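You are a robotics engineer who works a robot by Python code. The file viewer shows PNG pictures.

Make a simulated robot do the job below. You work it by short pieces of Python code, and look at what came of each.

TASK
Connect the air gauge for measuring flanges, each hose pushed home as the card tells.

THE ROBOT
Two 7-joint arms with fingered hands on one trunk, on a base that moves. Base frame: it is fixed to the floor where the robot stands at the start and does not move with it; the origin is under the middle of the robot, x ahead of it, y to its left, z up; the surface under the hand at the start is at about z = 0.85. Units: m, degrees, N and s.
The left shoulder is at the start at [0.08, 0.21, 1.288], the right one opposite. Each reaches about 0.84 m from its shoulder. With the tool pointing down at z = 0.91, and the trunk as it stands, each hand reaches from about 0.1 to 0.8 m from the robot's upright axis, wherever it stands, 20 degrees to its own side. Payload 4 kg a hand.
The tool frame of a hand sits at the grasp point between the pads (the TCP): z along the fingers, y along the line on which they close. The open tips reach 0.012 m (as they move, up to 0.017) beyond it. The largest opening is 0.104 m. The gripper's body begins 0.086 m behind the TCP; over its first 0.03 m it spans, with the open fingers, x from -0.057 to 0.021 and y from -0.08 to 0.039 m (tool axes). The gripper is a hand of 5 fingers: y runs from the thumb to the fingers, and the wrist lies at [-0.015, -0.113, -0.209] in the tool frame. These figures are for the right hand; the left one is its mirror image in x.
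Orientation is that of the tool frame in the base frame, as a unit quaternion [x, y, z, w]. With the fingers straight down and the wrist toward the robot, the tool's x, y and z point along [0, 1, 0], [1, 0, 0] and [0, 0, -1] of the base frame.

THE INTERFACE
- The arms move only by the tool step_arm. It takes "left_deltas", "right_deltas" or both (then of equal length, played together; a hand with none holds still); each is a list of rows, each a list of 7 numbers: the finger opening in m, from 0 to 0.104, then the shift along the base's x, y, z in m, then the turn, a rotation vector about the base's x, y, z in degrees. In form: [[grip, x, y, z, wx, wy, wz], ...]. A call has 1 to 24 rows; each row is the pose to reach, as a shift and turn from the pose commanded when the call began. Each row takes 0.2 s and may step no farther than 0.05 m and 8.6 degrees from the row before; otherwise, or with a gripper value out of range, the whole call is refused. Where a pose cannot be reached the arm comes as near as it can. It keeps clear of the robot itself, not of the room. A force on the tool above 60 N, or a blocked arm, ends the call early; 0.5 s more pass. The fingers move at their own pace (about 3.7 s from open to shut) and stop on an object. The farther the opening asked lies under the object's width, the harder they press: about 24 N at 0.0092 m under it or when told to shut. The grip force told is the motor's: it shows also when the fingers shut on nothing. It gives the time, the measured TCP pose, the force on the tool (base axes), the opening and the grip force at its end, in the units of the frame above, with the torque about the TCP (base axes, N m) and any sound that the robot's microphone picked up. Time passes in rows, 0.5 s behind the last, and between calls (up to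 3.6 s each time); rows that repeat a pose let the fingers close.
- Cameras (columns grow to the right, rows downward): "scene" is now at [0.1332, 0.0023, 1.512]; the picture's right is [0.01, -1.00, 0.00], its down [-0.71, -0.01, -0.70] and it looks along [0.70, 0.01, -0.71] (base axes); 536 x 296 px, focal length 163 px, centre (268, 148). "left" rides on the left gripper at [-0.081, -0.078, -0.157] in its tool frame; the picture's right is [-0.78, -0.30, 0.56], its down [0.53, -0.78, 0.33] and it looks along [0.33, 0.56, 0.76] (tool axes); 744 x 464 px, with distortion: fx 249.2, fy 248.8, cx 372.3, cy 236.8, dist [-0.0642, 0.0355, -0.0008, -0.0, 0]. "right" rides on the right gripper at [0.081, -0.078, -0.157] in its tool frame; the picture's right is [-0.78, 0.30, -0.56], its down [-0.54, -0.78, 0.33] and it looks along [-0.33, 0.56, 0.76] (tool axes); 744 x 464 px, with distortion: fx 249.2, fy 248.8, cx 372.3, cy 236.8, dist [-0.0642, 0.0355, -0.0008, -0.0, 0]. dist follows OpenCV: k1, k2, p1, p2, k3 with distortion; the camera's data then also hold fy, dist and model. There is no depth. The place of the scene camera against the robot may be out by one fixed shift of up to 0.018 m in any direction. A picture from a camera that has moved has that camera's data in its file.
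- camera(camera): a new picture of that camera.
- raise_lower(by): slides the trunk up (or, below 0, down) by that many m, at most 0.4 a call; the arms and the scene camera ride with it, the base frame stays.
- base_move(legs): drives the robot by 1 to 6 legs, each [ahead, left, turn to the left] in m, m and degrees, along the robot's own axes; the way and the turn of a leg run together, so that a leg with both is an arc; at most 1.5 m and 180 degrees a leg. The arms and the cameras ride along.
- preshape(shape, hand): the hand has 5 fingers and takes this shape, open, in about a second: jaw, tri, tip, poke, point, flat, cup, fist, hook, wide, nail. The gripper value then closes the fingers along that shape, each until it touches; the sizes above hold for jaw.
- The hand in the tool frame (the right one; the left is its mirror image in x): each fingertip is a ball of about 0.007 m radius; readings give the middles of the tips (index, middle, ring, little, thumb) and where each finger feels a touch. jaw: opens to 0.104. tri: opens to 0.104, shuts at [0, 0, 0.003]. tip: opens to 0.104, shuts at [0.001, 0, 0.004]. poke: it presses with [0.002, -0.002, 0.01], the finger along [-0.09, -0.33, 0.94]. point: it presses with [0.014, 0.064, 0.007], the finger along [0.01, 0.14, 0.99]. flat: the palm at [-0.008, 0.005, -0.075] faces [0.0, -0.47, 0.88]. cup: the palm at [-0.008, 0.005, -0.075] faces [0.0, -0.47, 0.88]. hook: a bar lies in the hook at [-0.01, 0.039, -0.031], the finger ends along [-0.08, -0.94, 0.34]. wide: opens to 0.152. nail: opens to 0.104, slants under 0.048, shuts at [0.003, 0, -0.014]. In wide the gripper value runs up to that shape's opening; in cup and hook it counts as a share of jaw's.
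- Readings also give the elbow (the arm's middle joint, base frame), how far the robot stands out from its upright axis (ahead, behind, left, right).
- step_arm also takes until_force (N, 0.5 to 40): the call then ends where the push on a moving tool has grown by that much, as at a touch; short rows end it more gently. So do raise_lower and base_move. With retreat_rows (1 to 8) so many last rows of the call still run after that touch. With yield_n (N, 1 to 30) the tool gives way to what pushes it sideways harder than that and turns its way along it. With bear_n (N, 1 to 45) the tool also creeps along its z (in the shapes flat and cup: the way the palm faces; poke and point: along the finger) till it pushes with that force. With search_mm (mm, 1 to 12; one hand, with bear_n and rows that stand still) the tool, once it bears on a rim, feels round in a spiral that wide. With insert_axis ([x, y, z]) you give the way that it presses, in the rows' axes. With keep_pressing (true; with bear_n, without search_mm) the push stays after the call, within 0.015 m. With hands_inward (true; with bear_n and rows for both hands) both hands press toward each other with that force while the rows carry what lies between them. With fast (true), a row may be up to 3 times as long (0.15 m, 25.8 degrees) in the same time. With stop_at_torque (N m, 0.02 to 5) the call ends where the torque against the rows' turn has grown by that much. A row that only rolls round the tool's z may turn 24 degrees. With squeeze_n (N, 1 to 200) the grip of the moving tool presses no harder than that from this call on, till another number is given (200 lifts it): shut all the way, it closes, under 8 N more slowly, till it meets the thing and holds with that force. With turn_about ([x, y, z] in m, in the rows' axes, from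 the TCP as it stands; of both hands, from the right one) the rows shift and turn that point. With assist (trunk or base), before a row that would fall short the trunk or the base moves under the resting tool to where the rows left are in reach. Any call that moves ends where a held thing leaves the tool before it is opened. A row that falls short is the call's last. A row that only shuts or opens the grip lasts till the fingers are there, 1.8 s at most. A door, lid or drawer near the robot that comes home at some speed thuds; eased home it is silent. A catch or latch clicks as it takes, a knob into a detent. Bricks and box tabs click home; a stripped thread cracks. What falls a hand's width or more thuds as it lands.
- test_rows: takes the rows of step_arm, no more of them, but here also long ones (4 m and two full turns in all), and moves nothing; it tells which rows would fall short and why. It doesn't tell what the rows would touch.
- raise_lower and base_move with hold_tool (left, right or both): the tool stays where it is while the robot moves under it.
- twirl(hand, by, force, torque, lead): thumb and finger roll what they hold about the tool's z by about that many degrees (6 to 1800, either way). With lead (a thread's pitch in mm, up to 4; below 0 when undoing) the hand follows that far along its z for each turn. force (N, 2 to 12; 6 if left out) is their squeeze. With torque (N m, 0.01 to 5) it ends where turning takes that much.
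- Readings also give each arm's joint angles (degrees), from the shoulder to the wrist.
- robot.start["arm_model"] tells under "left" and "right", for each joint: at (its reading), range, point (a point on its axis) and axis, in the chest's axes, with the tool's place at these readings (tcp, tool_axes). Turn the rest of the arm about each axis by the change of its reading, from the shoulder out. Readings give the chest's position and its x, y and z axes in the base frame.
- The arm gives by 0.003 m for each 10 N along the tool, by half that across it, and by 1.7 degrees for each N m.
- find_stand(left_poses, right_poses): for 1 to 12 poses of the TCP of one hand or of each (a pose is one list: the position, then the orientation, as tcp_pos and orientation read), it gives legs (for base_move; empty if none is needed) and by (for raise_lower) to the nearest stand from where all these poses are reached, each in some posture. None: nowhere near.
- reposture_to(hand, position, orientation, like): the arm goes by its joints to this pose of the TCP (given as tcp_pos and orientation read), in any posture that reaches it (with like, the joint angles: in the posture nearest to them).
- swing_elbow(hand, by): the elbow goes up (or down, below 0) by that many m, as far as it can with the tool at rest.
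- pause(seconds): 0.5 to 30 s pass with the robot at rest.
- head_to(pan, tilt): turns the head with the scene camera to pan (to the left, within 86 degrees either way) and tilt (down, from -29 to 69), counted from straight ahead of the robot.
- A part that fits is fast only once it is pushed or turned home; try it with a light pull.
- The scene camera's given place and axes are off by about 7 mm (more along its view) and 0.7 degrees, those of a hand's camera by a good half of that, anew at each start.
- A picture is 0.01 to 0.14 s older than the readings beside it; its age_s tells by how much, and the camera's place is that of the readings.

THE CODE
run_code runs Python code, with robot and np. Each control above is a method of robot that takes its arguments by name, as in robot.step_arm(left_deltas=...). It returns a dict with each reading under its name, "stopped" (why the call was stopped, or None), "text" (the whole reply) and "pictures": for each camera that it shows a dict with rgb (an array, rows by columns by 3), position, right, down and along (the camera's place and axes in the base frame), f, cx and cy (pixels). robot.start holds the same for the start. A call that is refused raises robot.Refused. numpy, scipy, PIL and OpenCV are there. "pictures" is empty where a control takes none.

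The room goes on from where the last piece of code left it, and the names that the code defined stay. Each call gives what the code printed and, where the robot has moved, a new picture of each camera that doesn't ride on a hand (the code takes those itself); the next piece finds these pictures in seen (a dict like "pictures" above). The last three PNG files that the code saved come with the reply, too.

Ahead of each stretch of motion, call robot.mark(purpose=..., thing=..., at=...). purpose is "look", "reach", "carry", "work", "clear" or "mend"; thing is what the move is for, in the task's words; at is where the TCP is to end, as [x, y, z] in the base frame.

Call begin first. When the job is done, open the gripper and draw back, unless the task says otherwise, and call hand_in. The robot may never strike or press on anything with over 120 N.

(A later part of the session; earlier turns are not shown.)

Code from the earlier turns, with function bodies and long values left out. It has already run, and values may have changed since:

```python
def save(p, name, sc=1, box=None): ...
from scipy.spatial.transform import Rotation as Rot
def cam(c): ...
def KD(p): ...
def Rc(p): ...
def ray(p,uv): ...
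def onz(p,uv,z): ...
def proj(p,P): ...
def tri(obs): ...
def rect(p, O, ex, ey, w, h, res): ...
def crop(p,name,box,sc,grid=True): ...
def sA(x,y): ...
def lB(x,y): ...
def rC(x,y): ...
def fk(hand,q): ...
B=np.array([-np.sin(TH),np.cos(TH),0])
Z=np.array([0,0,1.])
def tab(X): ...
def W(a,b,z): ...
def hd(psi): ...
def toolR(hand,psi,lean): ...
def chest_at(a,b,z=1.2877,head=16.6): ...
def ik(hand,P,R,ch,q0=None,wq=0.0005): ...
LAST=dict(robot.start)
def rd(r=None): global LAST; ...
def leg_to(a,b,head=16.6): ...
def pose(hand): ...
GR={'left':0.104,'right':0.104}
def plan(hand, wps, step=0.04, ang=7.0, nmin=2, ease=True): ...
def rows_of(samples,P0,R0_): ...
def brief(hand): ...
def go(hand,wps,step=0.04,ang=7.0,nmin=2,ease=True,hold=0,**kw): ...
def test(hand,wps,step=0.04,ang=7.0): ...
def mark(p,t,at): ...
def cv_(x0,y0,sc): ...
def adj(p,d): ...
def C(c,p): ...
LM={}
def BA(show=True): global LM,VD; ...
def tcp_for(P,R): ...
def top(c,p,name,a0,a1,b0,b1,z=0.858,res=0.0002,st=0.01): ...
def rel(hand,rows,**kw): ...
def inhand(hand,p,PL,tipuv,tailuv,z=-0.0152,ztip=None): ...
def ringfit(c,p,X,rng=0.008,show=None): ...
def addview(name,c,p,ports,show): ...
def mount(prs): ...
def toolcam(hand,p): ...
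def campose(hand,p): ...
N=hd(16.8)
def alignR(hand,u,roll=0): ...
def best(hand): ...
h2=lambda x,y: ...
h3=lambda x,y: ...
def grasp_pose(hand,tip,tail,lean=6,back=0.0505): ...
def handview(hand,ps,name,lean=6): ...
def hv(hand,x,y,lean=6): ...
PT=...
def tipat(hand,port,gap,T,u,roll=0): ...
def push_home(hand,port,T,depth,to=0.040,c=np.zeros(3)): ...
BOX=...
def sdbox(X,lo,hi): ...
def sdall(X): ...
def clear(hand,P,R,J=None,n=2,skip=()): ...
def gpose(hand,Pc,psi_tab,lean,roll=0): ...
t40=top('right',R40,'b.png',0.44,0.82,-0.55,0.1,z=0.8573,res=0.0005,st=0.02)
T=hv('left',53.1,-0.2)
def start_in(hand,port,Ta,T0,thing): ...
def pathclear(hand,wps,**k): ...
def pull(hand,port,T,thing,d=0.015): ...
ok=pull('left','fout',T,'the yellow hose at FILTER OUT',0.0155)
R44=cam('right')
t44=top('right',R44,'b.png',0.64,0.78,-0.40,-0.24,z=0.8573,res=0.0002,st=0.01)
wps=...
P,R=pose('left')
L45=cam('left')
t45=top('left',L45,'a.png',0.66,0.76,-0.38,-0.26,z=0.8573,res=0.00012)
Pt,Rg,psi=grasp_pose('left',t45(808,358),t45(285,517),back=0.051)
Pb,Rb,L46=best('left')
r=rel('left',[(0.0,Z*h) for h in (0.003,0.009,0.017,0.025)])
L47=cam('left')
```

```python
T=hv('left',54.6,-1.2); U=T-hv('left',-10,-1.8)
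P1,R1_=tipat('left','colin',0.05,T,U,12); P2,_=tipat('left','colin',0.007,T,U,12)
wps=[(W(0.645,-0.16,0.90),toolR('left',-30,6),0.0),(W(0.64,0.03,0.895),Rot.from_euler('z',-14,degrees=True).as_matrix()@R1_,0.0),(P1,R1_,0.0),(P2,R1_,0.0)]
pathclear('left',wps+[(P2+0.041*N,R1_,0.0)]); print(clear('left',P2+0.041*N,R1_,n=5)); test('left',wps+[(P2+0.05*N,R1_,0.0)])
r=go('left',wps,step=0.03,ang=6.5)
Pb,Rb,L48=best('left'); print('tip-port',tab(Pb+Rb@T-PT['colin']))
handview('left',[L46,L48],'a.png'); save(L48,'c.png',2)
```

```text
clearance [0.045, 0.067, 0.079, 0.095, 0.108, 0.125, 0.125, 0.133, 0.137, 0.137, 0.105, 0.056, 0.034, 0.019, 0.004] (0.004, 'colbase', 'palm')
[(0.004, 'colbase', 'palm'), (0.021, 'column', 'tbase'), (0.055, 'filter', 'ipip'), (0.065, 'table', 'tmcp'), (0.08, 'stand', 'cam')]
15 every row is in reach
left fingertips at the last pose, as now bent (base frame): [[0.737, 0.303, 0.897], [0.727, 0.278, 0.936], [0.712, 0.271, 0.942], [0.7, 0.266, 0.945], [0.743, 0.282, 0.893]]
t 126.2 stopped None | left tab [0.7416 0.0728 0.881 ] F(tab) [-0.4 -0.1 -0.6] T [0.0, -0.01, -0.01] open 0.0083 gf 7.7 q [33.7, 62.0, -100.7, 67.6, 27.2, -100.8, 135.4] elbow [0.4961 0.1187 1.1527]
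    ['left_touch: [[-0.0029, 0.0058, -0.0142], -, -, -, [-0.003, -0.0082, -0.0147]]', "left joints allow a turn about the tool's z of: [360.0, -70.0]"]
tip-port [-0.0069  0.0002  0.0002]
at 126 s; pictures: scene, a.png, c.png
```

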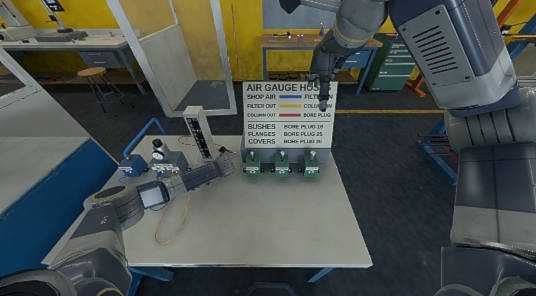

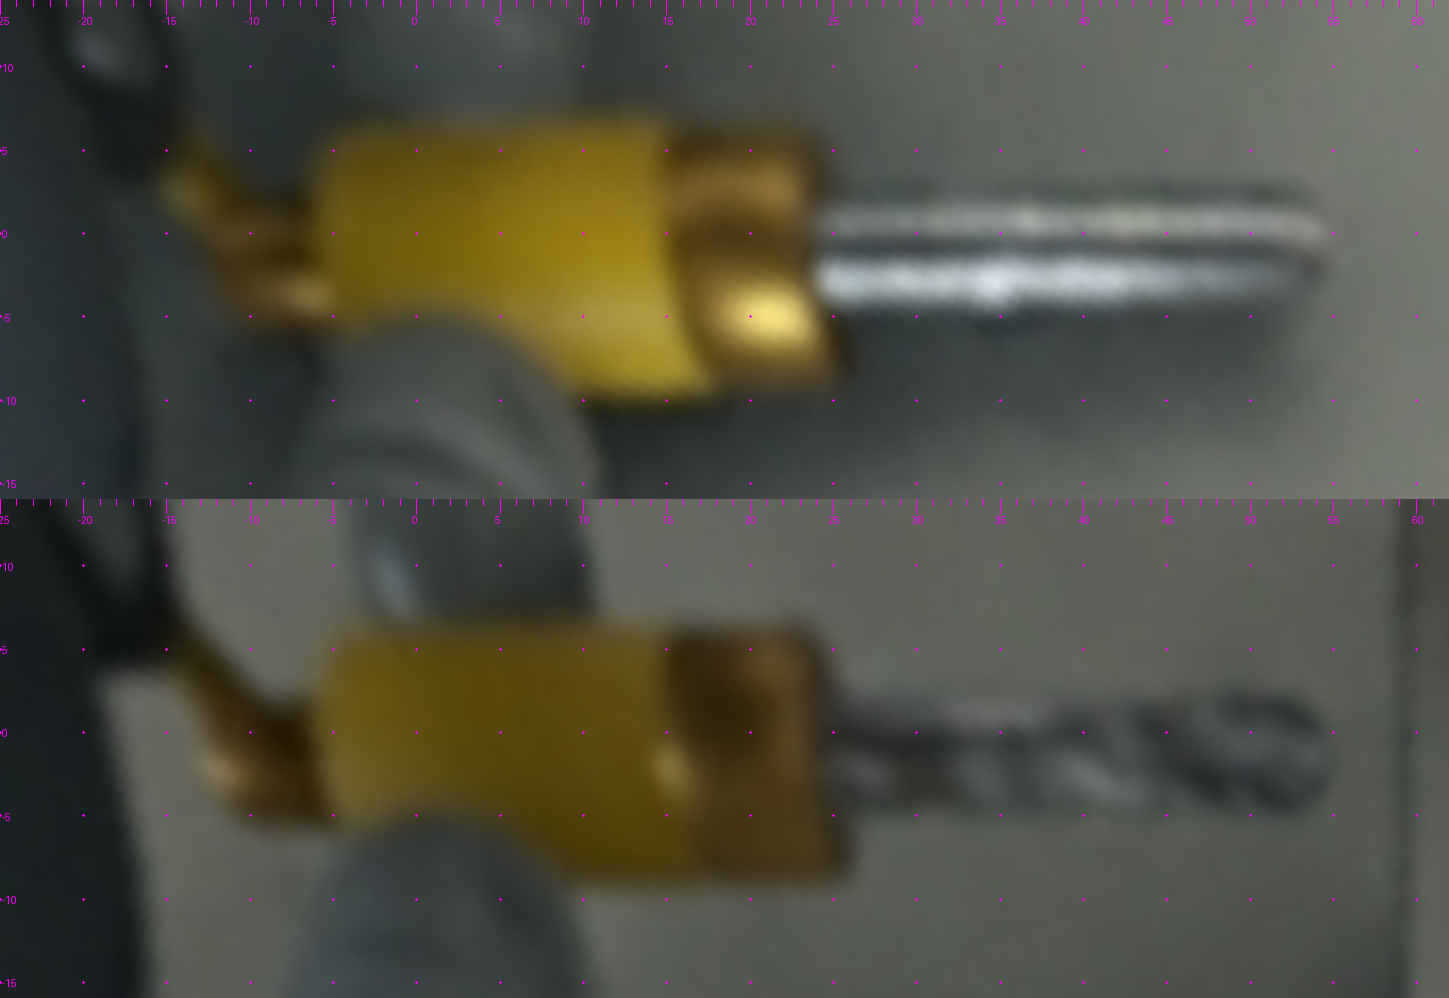

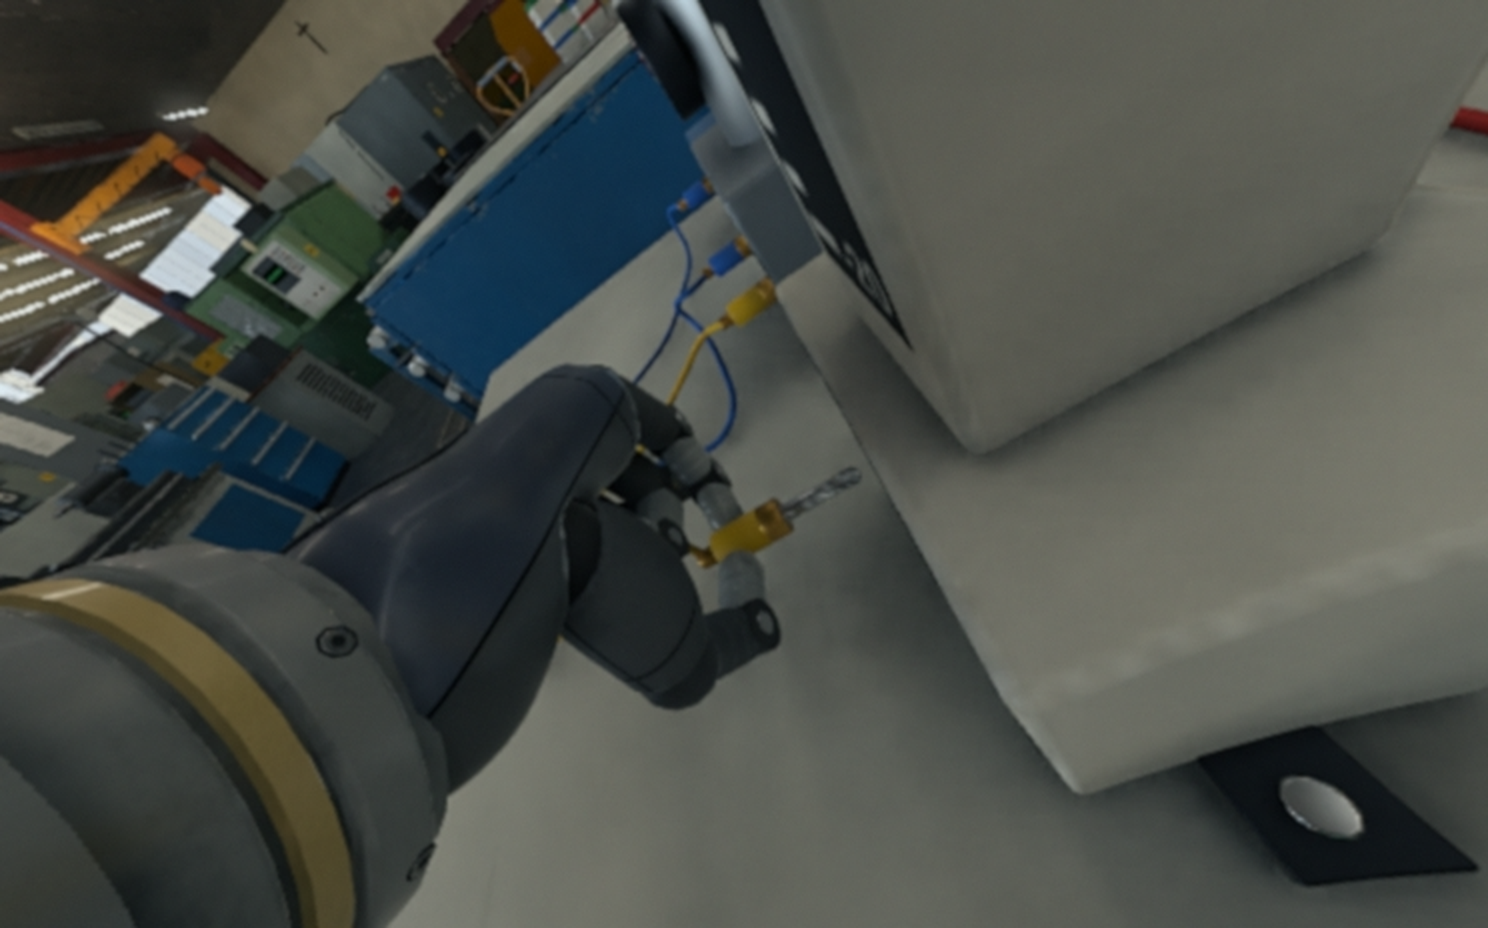

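```python
dep,L49=start_in('left','colin',T,T,'yellow hose into COLUMN IN')
F=tab(LAST['left_force'])
handview('left',[L48,L49],'a.png')
if dep>0.008 and not LAST['stopped'] and np.hypot(F[1],F[2])<3:
    r,L50=push_home('left','colin',T,dep+0.0005,to=0.043,c=(F[1]*B+F[2]*Z)*0.0005)
```

```text
t 127.9 stopped None | left tab [0.7586 0.073  0.8798] F(tab) [-2.3  1.2 -0.2] T [0.0, -0.05, 0.02] open 0.0083 gf 8.0 q [30.9, 62.4, -99.0, 62.7, 27.5, -98.9, 133.6] elbow [0.5052 0.1121 1.1549]
    ['left_touch: [[-0.0054, 0.0055, -0.0134], -, -, -, [-0.0031, -0.0083, -0.0149]]', "left joints allow a turn about the tool's z of: [120.0, -70.0]"]
tip-port [ 0.0103  0.0004 -0.0011]
t 130.6 stopped None | left tab [0.782  0.073  0.8809] F(tab) [-21.  -3.   2.] T [0.13, -0.29, -0.01] open 0.0072 gf 24.0 q [25.7, 63.2, -96.3, 53.5, 28.3, -95.4, 130.4] elbow [0.5186 0.0907 1.1584]
    ['left_touch: [[-0.0027, 0.0057, -0.0139], -, -, -, [0.0003, -0.0079, -0.0155]]', "left joints allow a turn about the tool's z of: [110.0, -50.0]", 'heard: snap']
tip-port [ 0.0353  0.0009 -0.0002] torque tab [ 0.0417 -0.3151 -0.01  ]
at 131 s; pictures: scene, a.png
```

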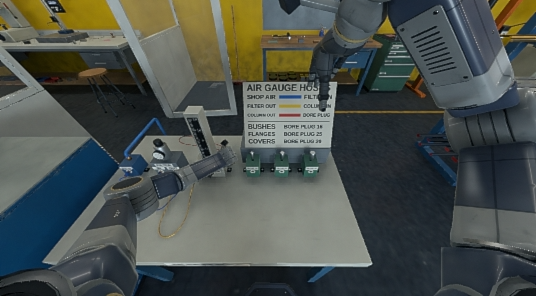

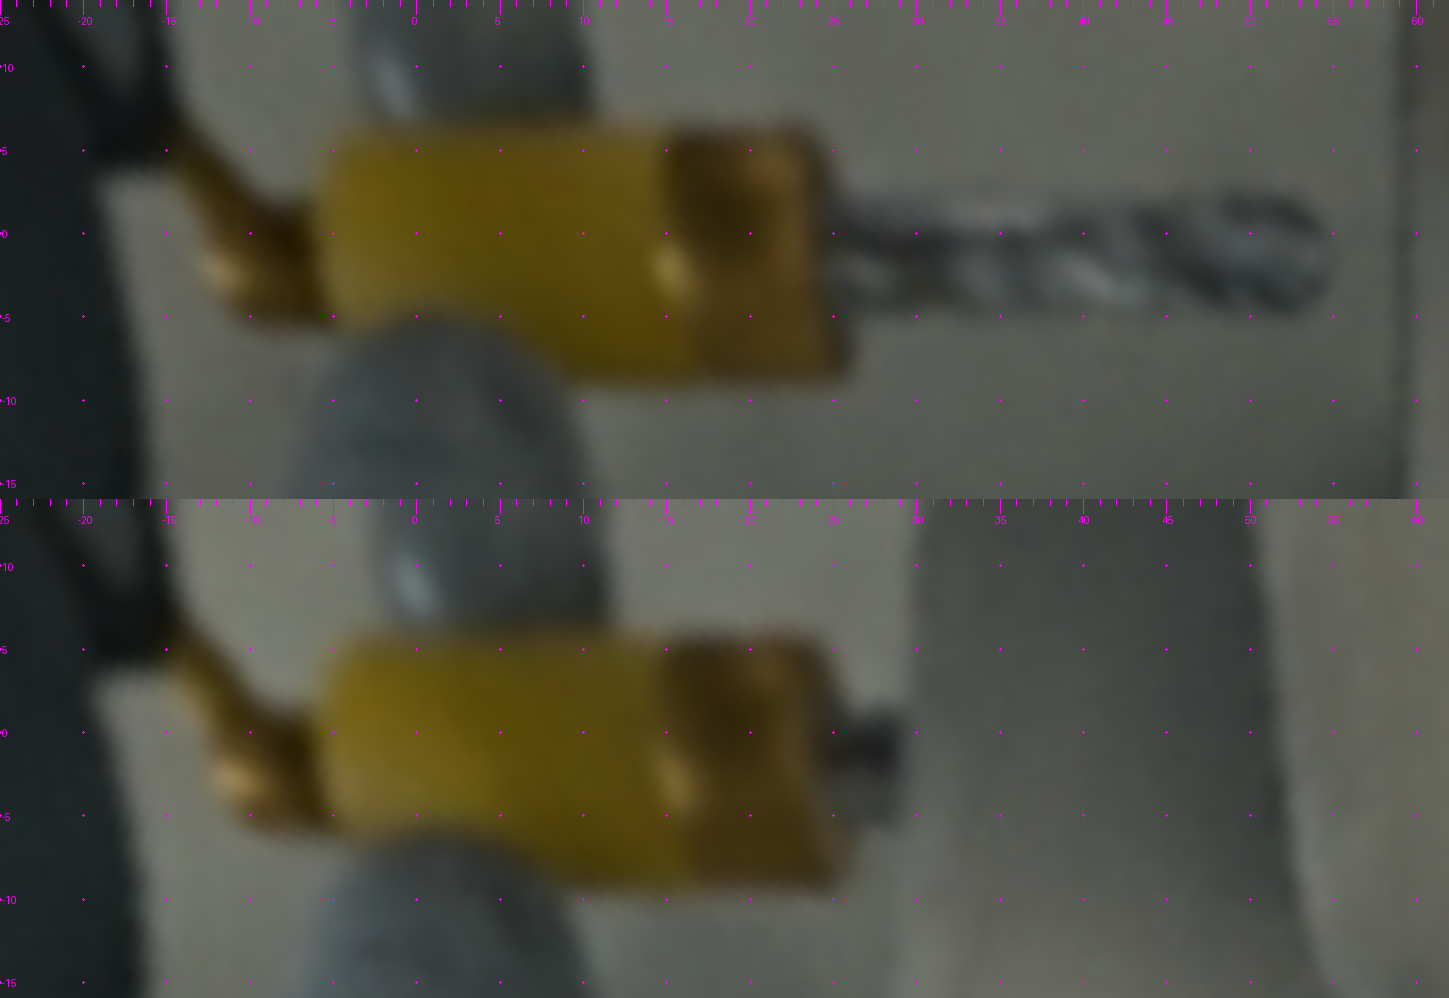

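```python
ok=pull('left','colin',T,'the yellow hose at COLUMN IN',0.016); print(ok)
P,R=pose('left')
Rpark=gpose('left',np.zeros(3),-90,0,25)[1]; Ppark=W(0.204+0.41,-0.251+0.30,1.29)
wps=[(P-0.022*R[:,2]-0.005*N,R,0.025),(W(0.69,0.06,0.96),gpose('left',np.zeros(3),-8,6,12)[1],0.025),(Ppark,Rpark,0.025)]
pathclear('left',wps); test('left',wps)
q,e,er,J=ik('left',Ppark,Rpark,chest_at(0.204,-0.251),LAST['left_joint angles']); print(q.round(0),e,tab(J[3]),tab(J[5]))
```

```text
t 131.5 stopped None | left tab [0.7792 0.0737 0.8812] F(tab) [ 7.1 -1.9 -0.6] T [0.0, 0.1, 0.02] open 0.0066 gf 23.8 q [28.1, 63.5, -97.9, 57.9, 28.4, -96.6, 132.0] elbow [0.5138 0.1034 1.159 ]
    ['left_touch: [[-0.0037, 0.0043, -0.0146], -, -, -, [-0.0009, -0.0072, -0.0145]]', "left joints allow a turn about the tool's z of: [120.0, -60.0]"]
tip-port [0.0316 0.0004 0.0007]
True
clearance [0.013, 0.032, 0.06, 0.086, 0.112, 0.126, 0.131, 0.136, 0.14, 0.144, 0.148, 0.152, 0.161, 0.174, 0.19, 0.203, 0.21] (0.013, 'colbase', 'tbase')
17 every row is in reach
left fingertips at the last pose, as now bent (base frame): [[0.574, 0.218, 1.306], [0.543, 0.222, 1.342], [0.534, 0.236, 1.347], [0.527, 0.247, 1.351], [0.554, 0.214, 1.298]]
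[ 77.  77. -34. 128.  72. -95.  33.] 0.00010315443999960677 [0.3367 0.2426 1.2058] [0.4228 0.0639 1.4317]
at 132 s; pictures: scene
```

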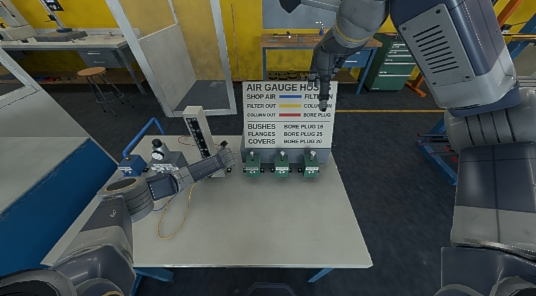

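```python
mark('clear','yellow hose at COLUMN IN',Ppark)
r=rel('left',[(0.010,0.0035*N),(0.025,0.0035*N)])
P,R=pose('left'); wps[0]=(P-0.022*R[:,2]-0.005*N,R,0.025)
r=go('left',wps,step=0.04)
L51=cam('left'); save(L51,'a.png',2)
def legs_to(pts):
    x,y,h=LAST['robot x, y, heading']; p=np.array([x,y]); out=[]
    for a,b,ht in pts:
        d=W(a,b,0)[:2]-p; dth=(ht+16.8-h+180)%360-180; m=np.radians(h+dth/2); s=np.sinc(np.radians(dth/2)/np.pi)
        out.append([float((d[0]*np.cos(m)+d[1]*np.sin(m))/s),float((-d[0]*np.sin(m)+d[1]*np.cos(m))/s),float(dth)]); p=p+d; h+=dth
    return out
def where(): x,y,h=LAST['robot x, y, heading']; print('base',tab([x,y,0]),round(h-16.8,1),'out',LAST['stands out'],LAST['stopped'],LAST['time'])
where()
mark('reach','red hose',W(0.975,-0.009,0.843))
lg=legs_to([(0.04,-0.85,0),(0.35,-1.25,0),(1.25,-1.28,25)]); print(np.round(lg,2))
r=rd(robot.base_move(legs=lg)); where()
S52=cam('scene'); save(S52,'b.png',3); L52=cam('left'); save(L52,'c.png',2)
```

```text
t 133.0 stopped None | left tab [0.7798 0.0741 0.8802] F(tab) [-0.8  0.2  0.2] T [0.0, 0.02, 0.05] open 0.0258 gf 0.1 q [27.5, 63.5, -97.6, 56.7, 28.5, -96.3, 131.5] elbow [0.5173 0.0978 1.1573]
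    ["left joints allow a turn about the tool's z of: [120.0, -60.0]"]
t 137.0 stopped None | left tab [0.6149 0.0497 1.2898] F(tab) [-1.4 -0.8 -0.1] T [0.02, -0.02, -0.04] open 0.0258 gf 0.2 q [93.9, 89.4, -44.9, 128.5, 81.9, -74.8, 36.9] elbow [0.2531 0.2562 1.2717]
    ["left joints allow a turn about the tool's z of: [130.0, -30.0]"]
base [ 0.2038 -0.2511  0.    ] -0.6 out [0.559, 0.27, 0.574, 0.422] None 137.0
[[-0.16 -0.6   0.6 ]
 [ 0.31 -0.4   0.  ]
 [ 0.88 -0.23 25.  ]]
base [ 1.2458 -1.2633  0.    ] 26.8 out [0.558, 0.27, 0.574, 0.422] None 148.2
at 148 s; pictures: scene, a.png, b.png, c.png
```

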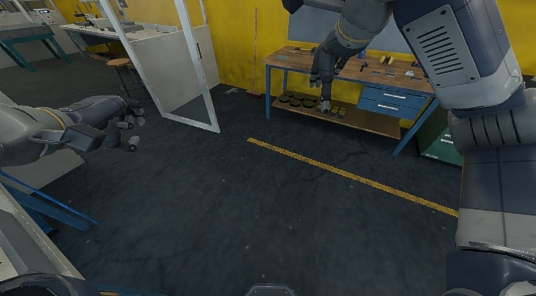

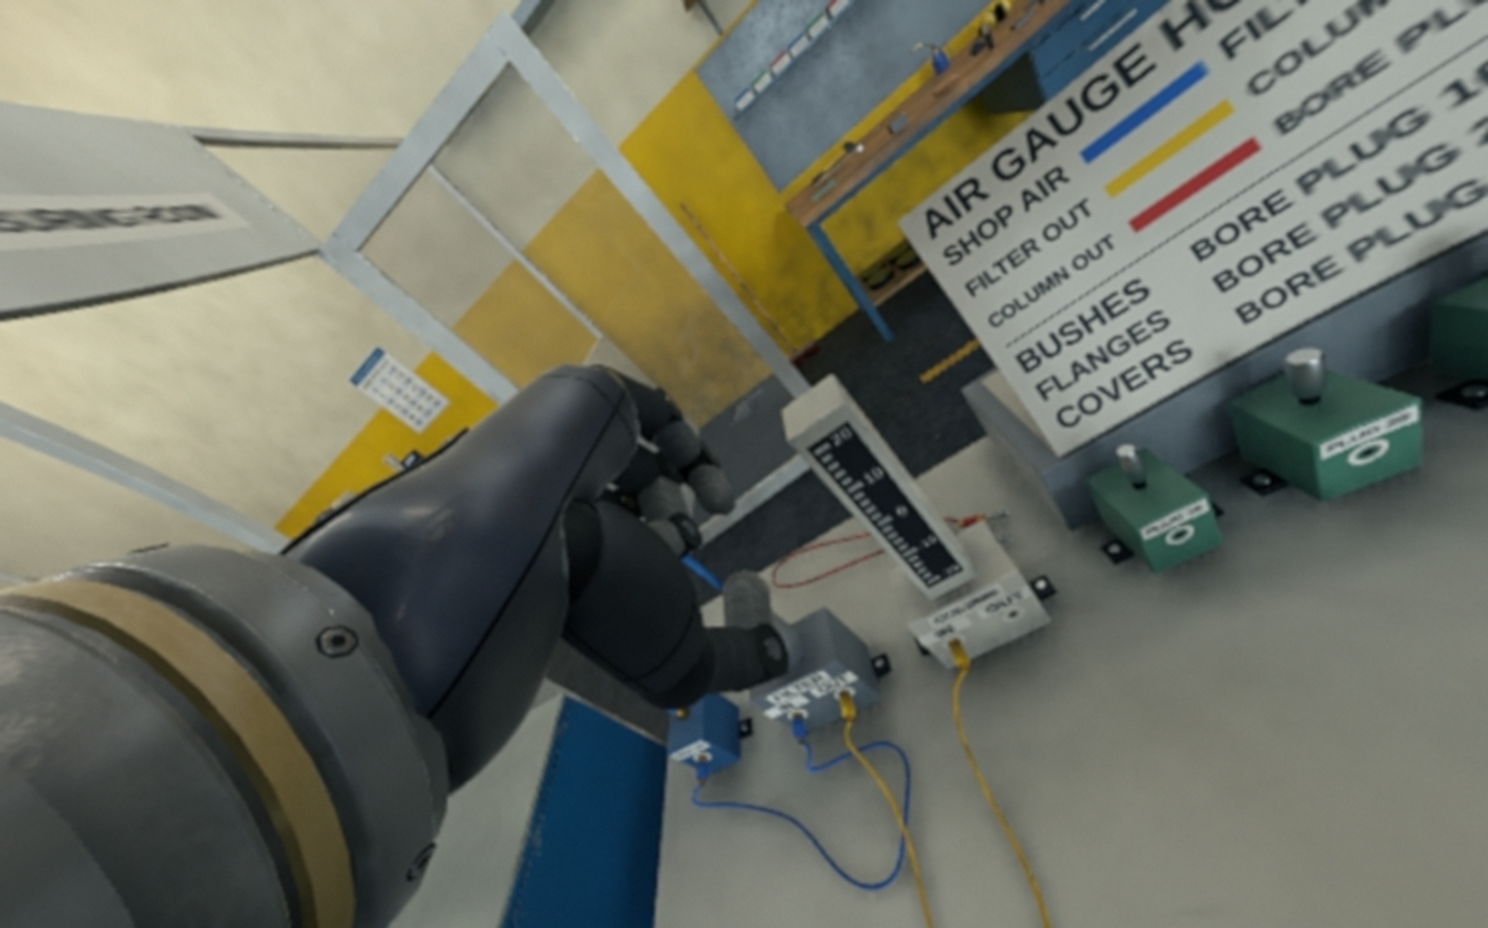

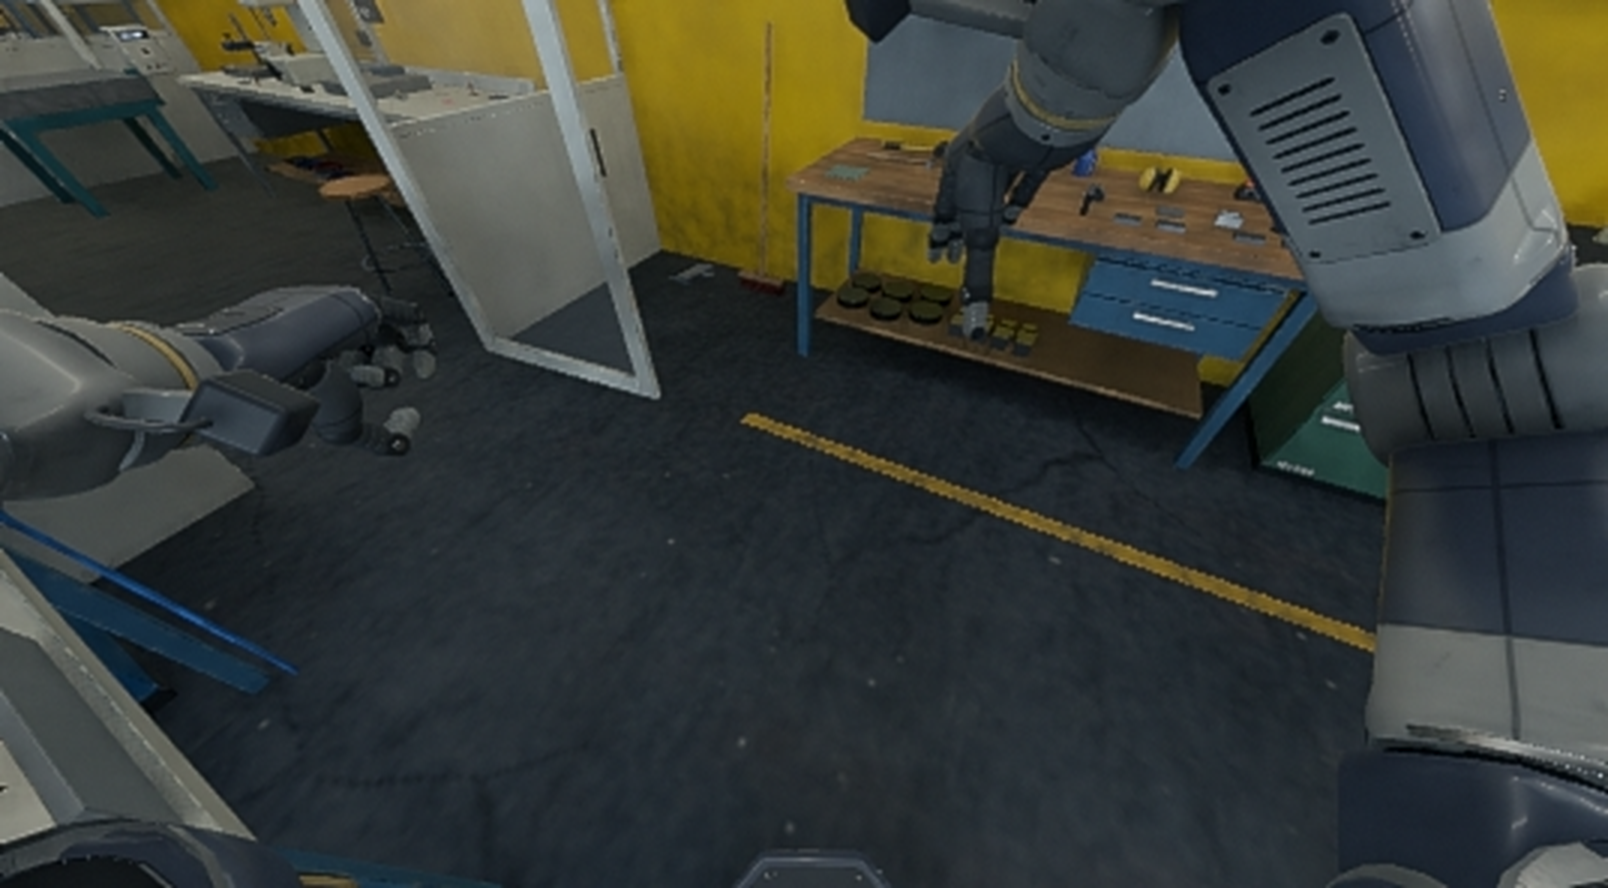

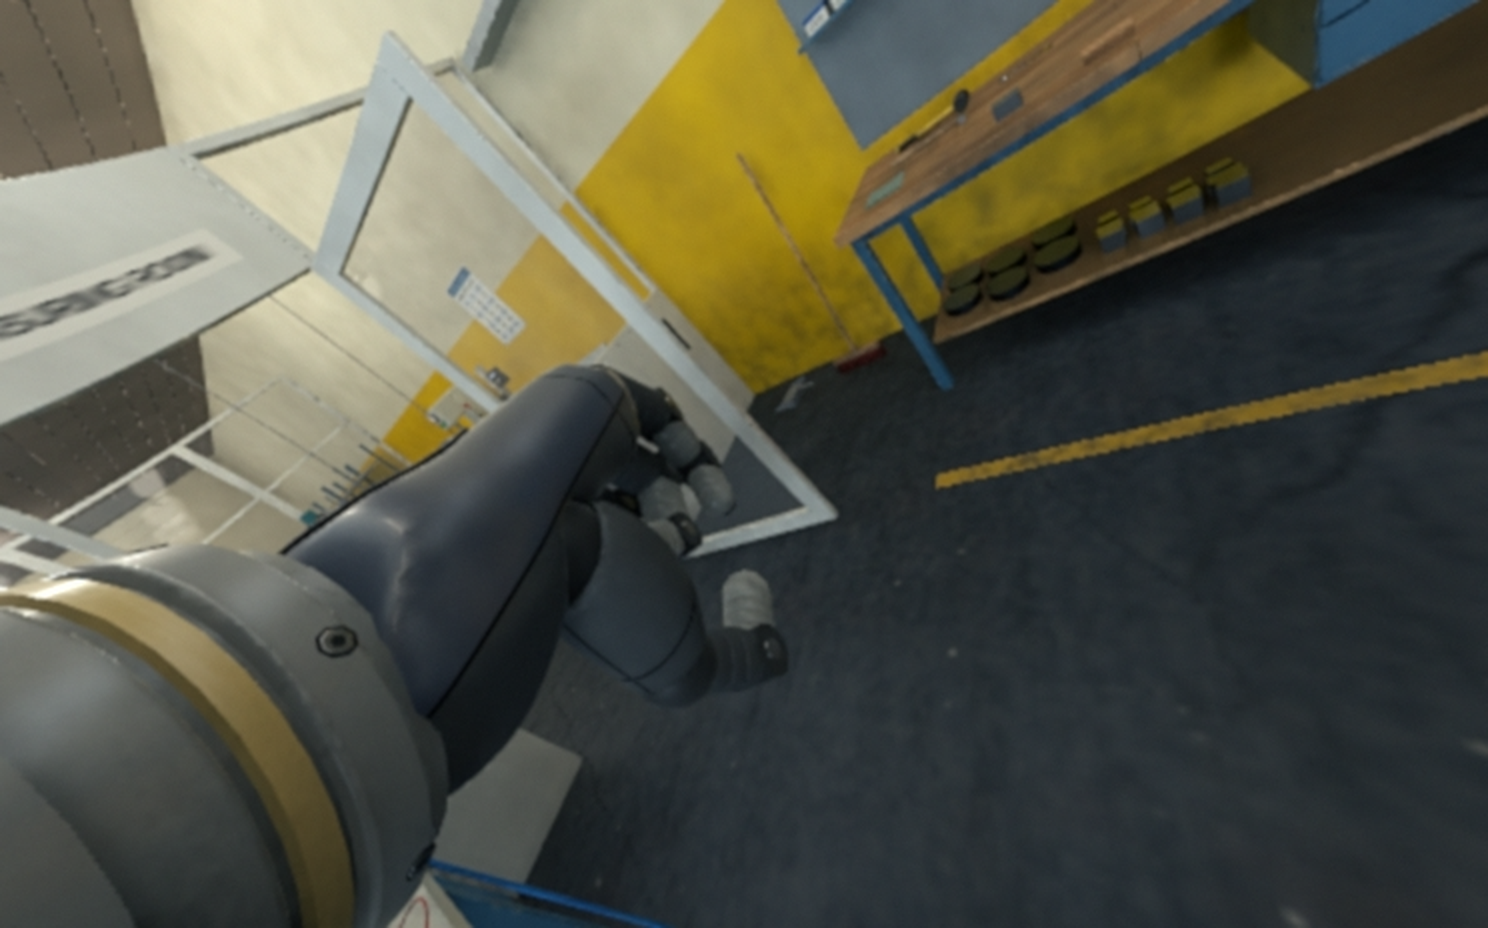

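```python
lg=legs_to([(1.83,-0.62,85),(1.57,-0.06,180)]); print(np.round(lg,2))
r=rd(robot.base_move(legs=lg)); where()
S53=cam('scene'); save(S53,'a.png',3); L53=cam('left'); save(L53,'b.png',2); R53=cam('right'); PR53=pose('right'); save(R53,'c.png',2)
```

```text
[[ 0.9  -0.13 58.2 ]
 [ 0.66 -0.21 95.  ]]
base [ 1.5632 -0.0697  0.    ] -179.8 out [0.558, 0.27, 0.574, 0.422] None 157.9
at 158 s; pictures: scene, a.png, b.png, c.png
```

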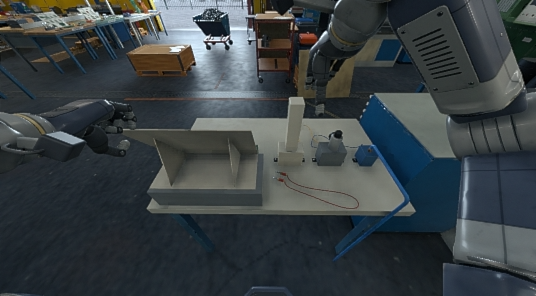

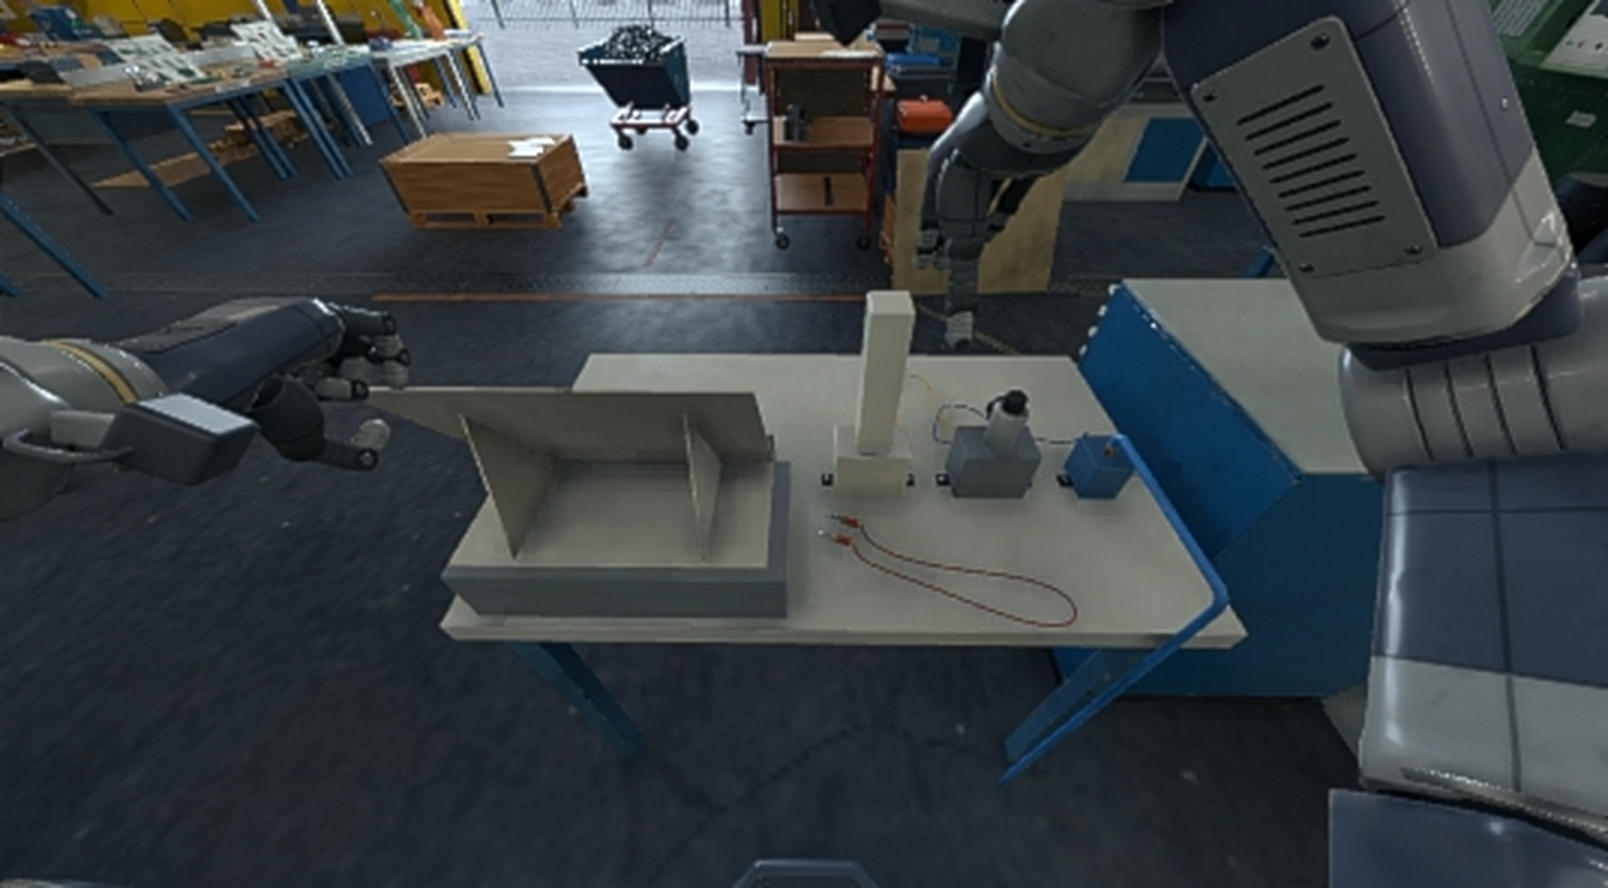

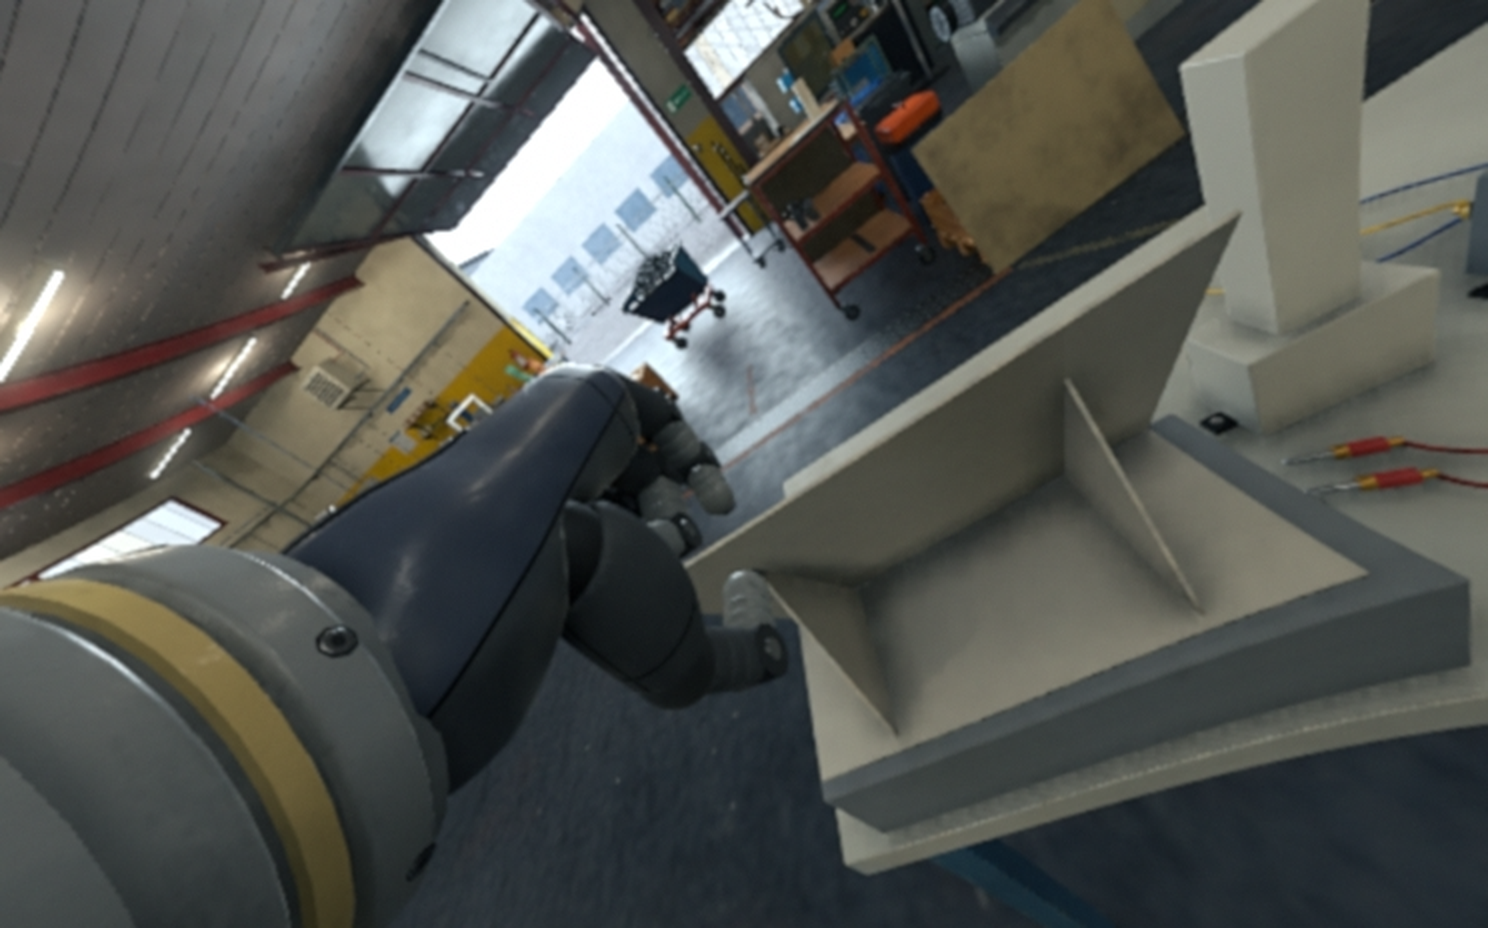

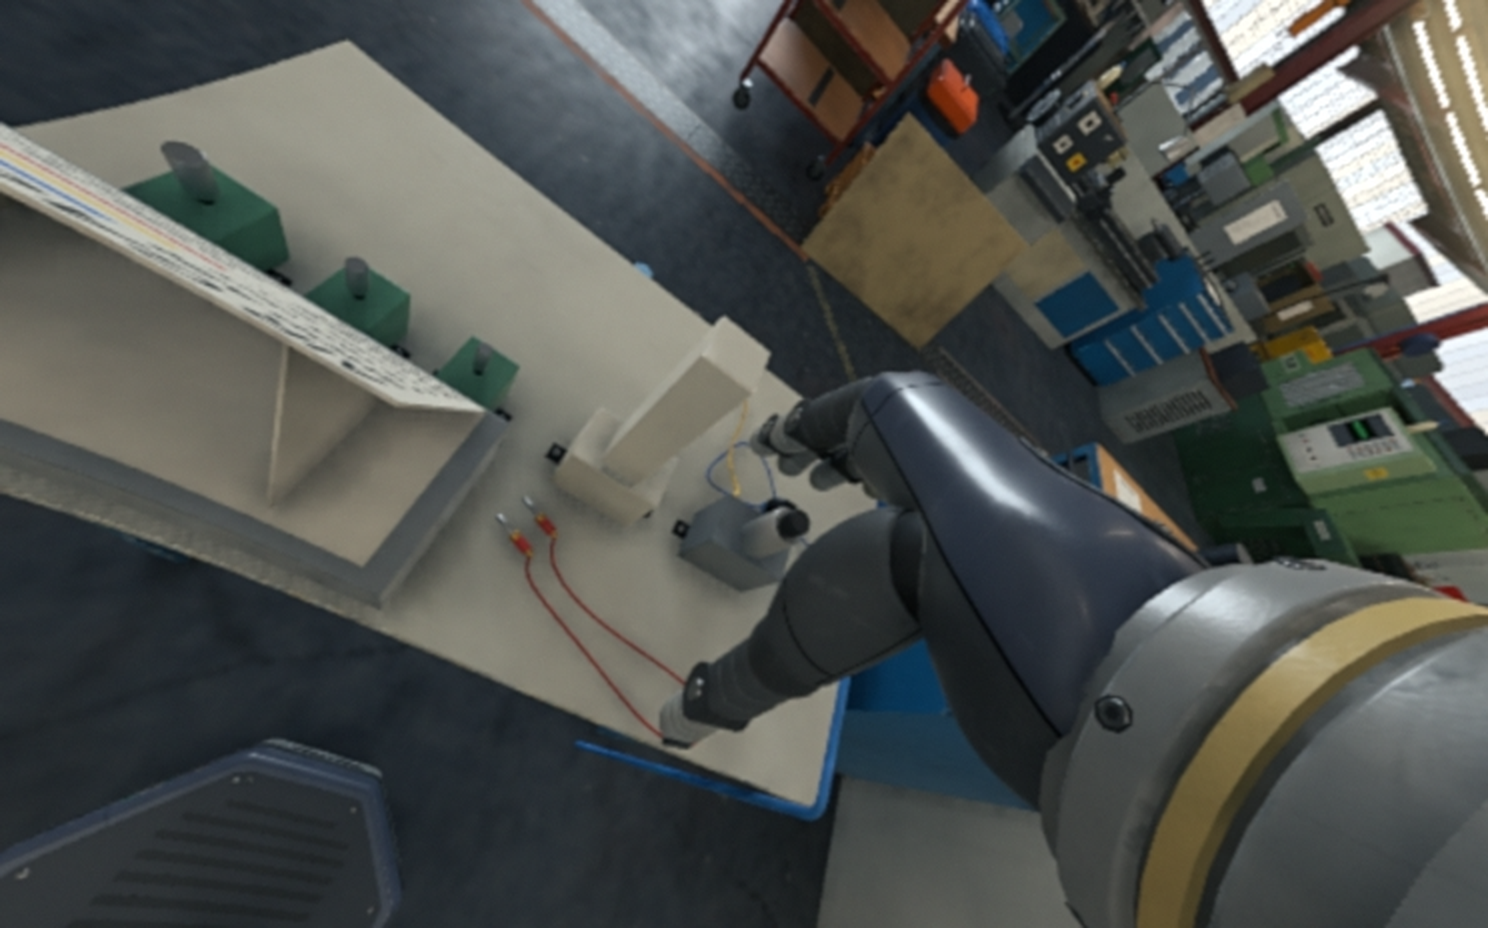

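```python
BOX['stand']=((.89,-.57,.85),(1.10,-.10,.965))
for n,uv in dict(screwcol=h2(556,453),screwf=h2(681,528),red1=h2(522,545),red2=h2(546,524),tabFR=h2(349,39)).items():
    print(n,tab(onz(C('right',R53),uv,LM[n][2])-LM[n]))
for n,uv in dict(screwcol=h2(1219,421),red1=h2(1398,478),red2=h2(1368,447)).items():
    print('L',n,tab(onz(C('left',L53),uv,LM[n][2])-LM[n]))
tip=onz(C('right',R53),h2(498,514),0.8573); tail=onz(C('right',R53),h2(531,556),0.8573); print(tab(tip),tab(tail))
Pt,Rg,psi=grasp_pose('right',tip,tail,back=0.051); print(tab(Pt),psi-16.6,clear('right',Pt,Rg,n=4,skip=('table',)))
wps=[(W(1.03,0.06,1.10),Rg,0.06),(Pt+W(0.005,0.012,0.085),Rg,0.021)]
pathclear('right',wps+[(Pt,Rg,0.021)]); test('right',wps+[(Pt,Rg,0.021)])
```

```text
screwcol [0.0035 0.0002 0.    ]
screwf [ 0.0036 -0.0022  0.    ]
red1 [ 0.0043 -0.0021  0.    ]
red2 [ 0.0022 -0.0045  0.    ]
tabFR [-0.002  0.     0.   ]
L screwcol [-0.0007  0.0003  0.    ]
L red1 [ 0.0015 -0.0023  0.    ]
L red2 [ 0.0021 -0.0026  0.    ]
[ 0.957  -0.0558  0.8573] [0.9835 0.0046 0.8573]
[ 0.9772 -0.0074  0.8432] -113.70569232520177 [(0.03, 'stand', 'cam'), (0.035, 'colbase', 'ipip'), (0.043, 'column', 'ipip'), (0.055, 'card', 'cam')]
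clearance [0.193, 0.182, 0.161, 0.134, 0.114, 0.105, 0.093, 0.075, 0.059, 0.044, 0.031, 0.028, 0.037, 0.036, 0.03] (0.028, 'card', 'cam')
15 every row is in reach
right fingertips at the last pose, as now bent (base frame): [[0.88, 0.274, 0.84], [0.881, 0.291, 0.838], [0.883, 0.308, 0.84], [0.887, 0.325, 0.857], [0.997, 0.266, 0.841]]
at 158 s; pictures: scene
```

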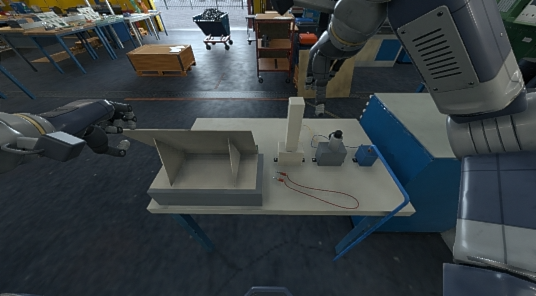

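```python
mark('reach','red hose',Pt)
r=rd(robot.preshape(shape='nail',hand='right')); GR['right']=0.097
wps=[(W(1.03,0.065,1.10),Rg,0.04),(Pt+W(0.008,0.028,0.08),Rg,0.021)]
pathclear('right',wps+[(Pt+0.02*Z,Rg,0.021)])
r=go('right',wps,step=0.034)
R54=cam('right'); PR54=pose('right'); FT54=r['right_fingertips']; print(FT54); save(R54,'a.png',2)
crop(R54,'b.png',(240,180,440,350),7)
```

```text
clearance [0.195, 0.185, 0.163, 0.137, 0.117, 0.106, 0.101, 0.084, 0.072, 0.064, 0.054, 0.046, 0.041, 0.037, 0.035] (0.035, 'colbase', 'ipip')
t 163.0 stopped None | right tab [0.9866 0.0207 0.9225] F(tab) [-0.   0.3 -0.4] T [-0.02, -0.01, -0.02] open 0.0218 gf 0.1 q [24.5, 68.8, -98.9, 80.5, 32.0, -72.0, 95.4] elbow [1.2373 0.2725 1.1867]
    ["right joints allow a turn about the tool's z of: [100.0, -60.0]"]
[[0.0022, 0.0178, -0.0132], [-0.0089, -0.0042, -0.0473], [-0.0251, -0.0075, -0.0559], [-0.0378, -0.009, -0.0614], [0.0024, -0.0193, -0.0151]]
at 163 s; pictures: scene, a.png, b.png
```

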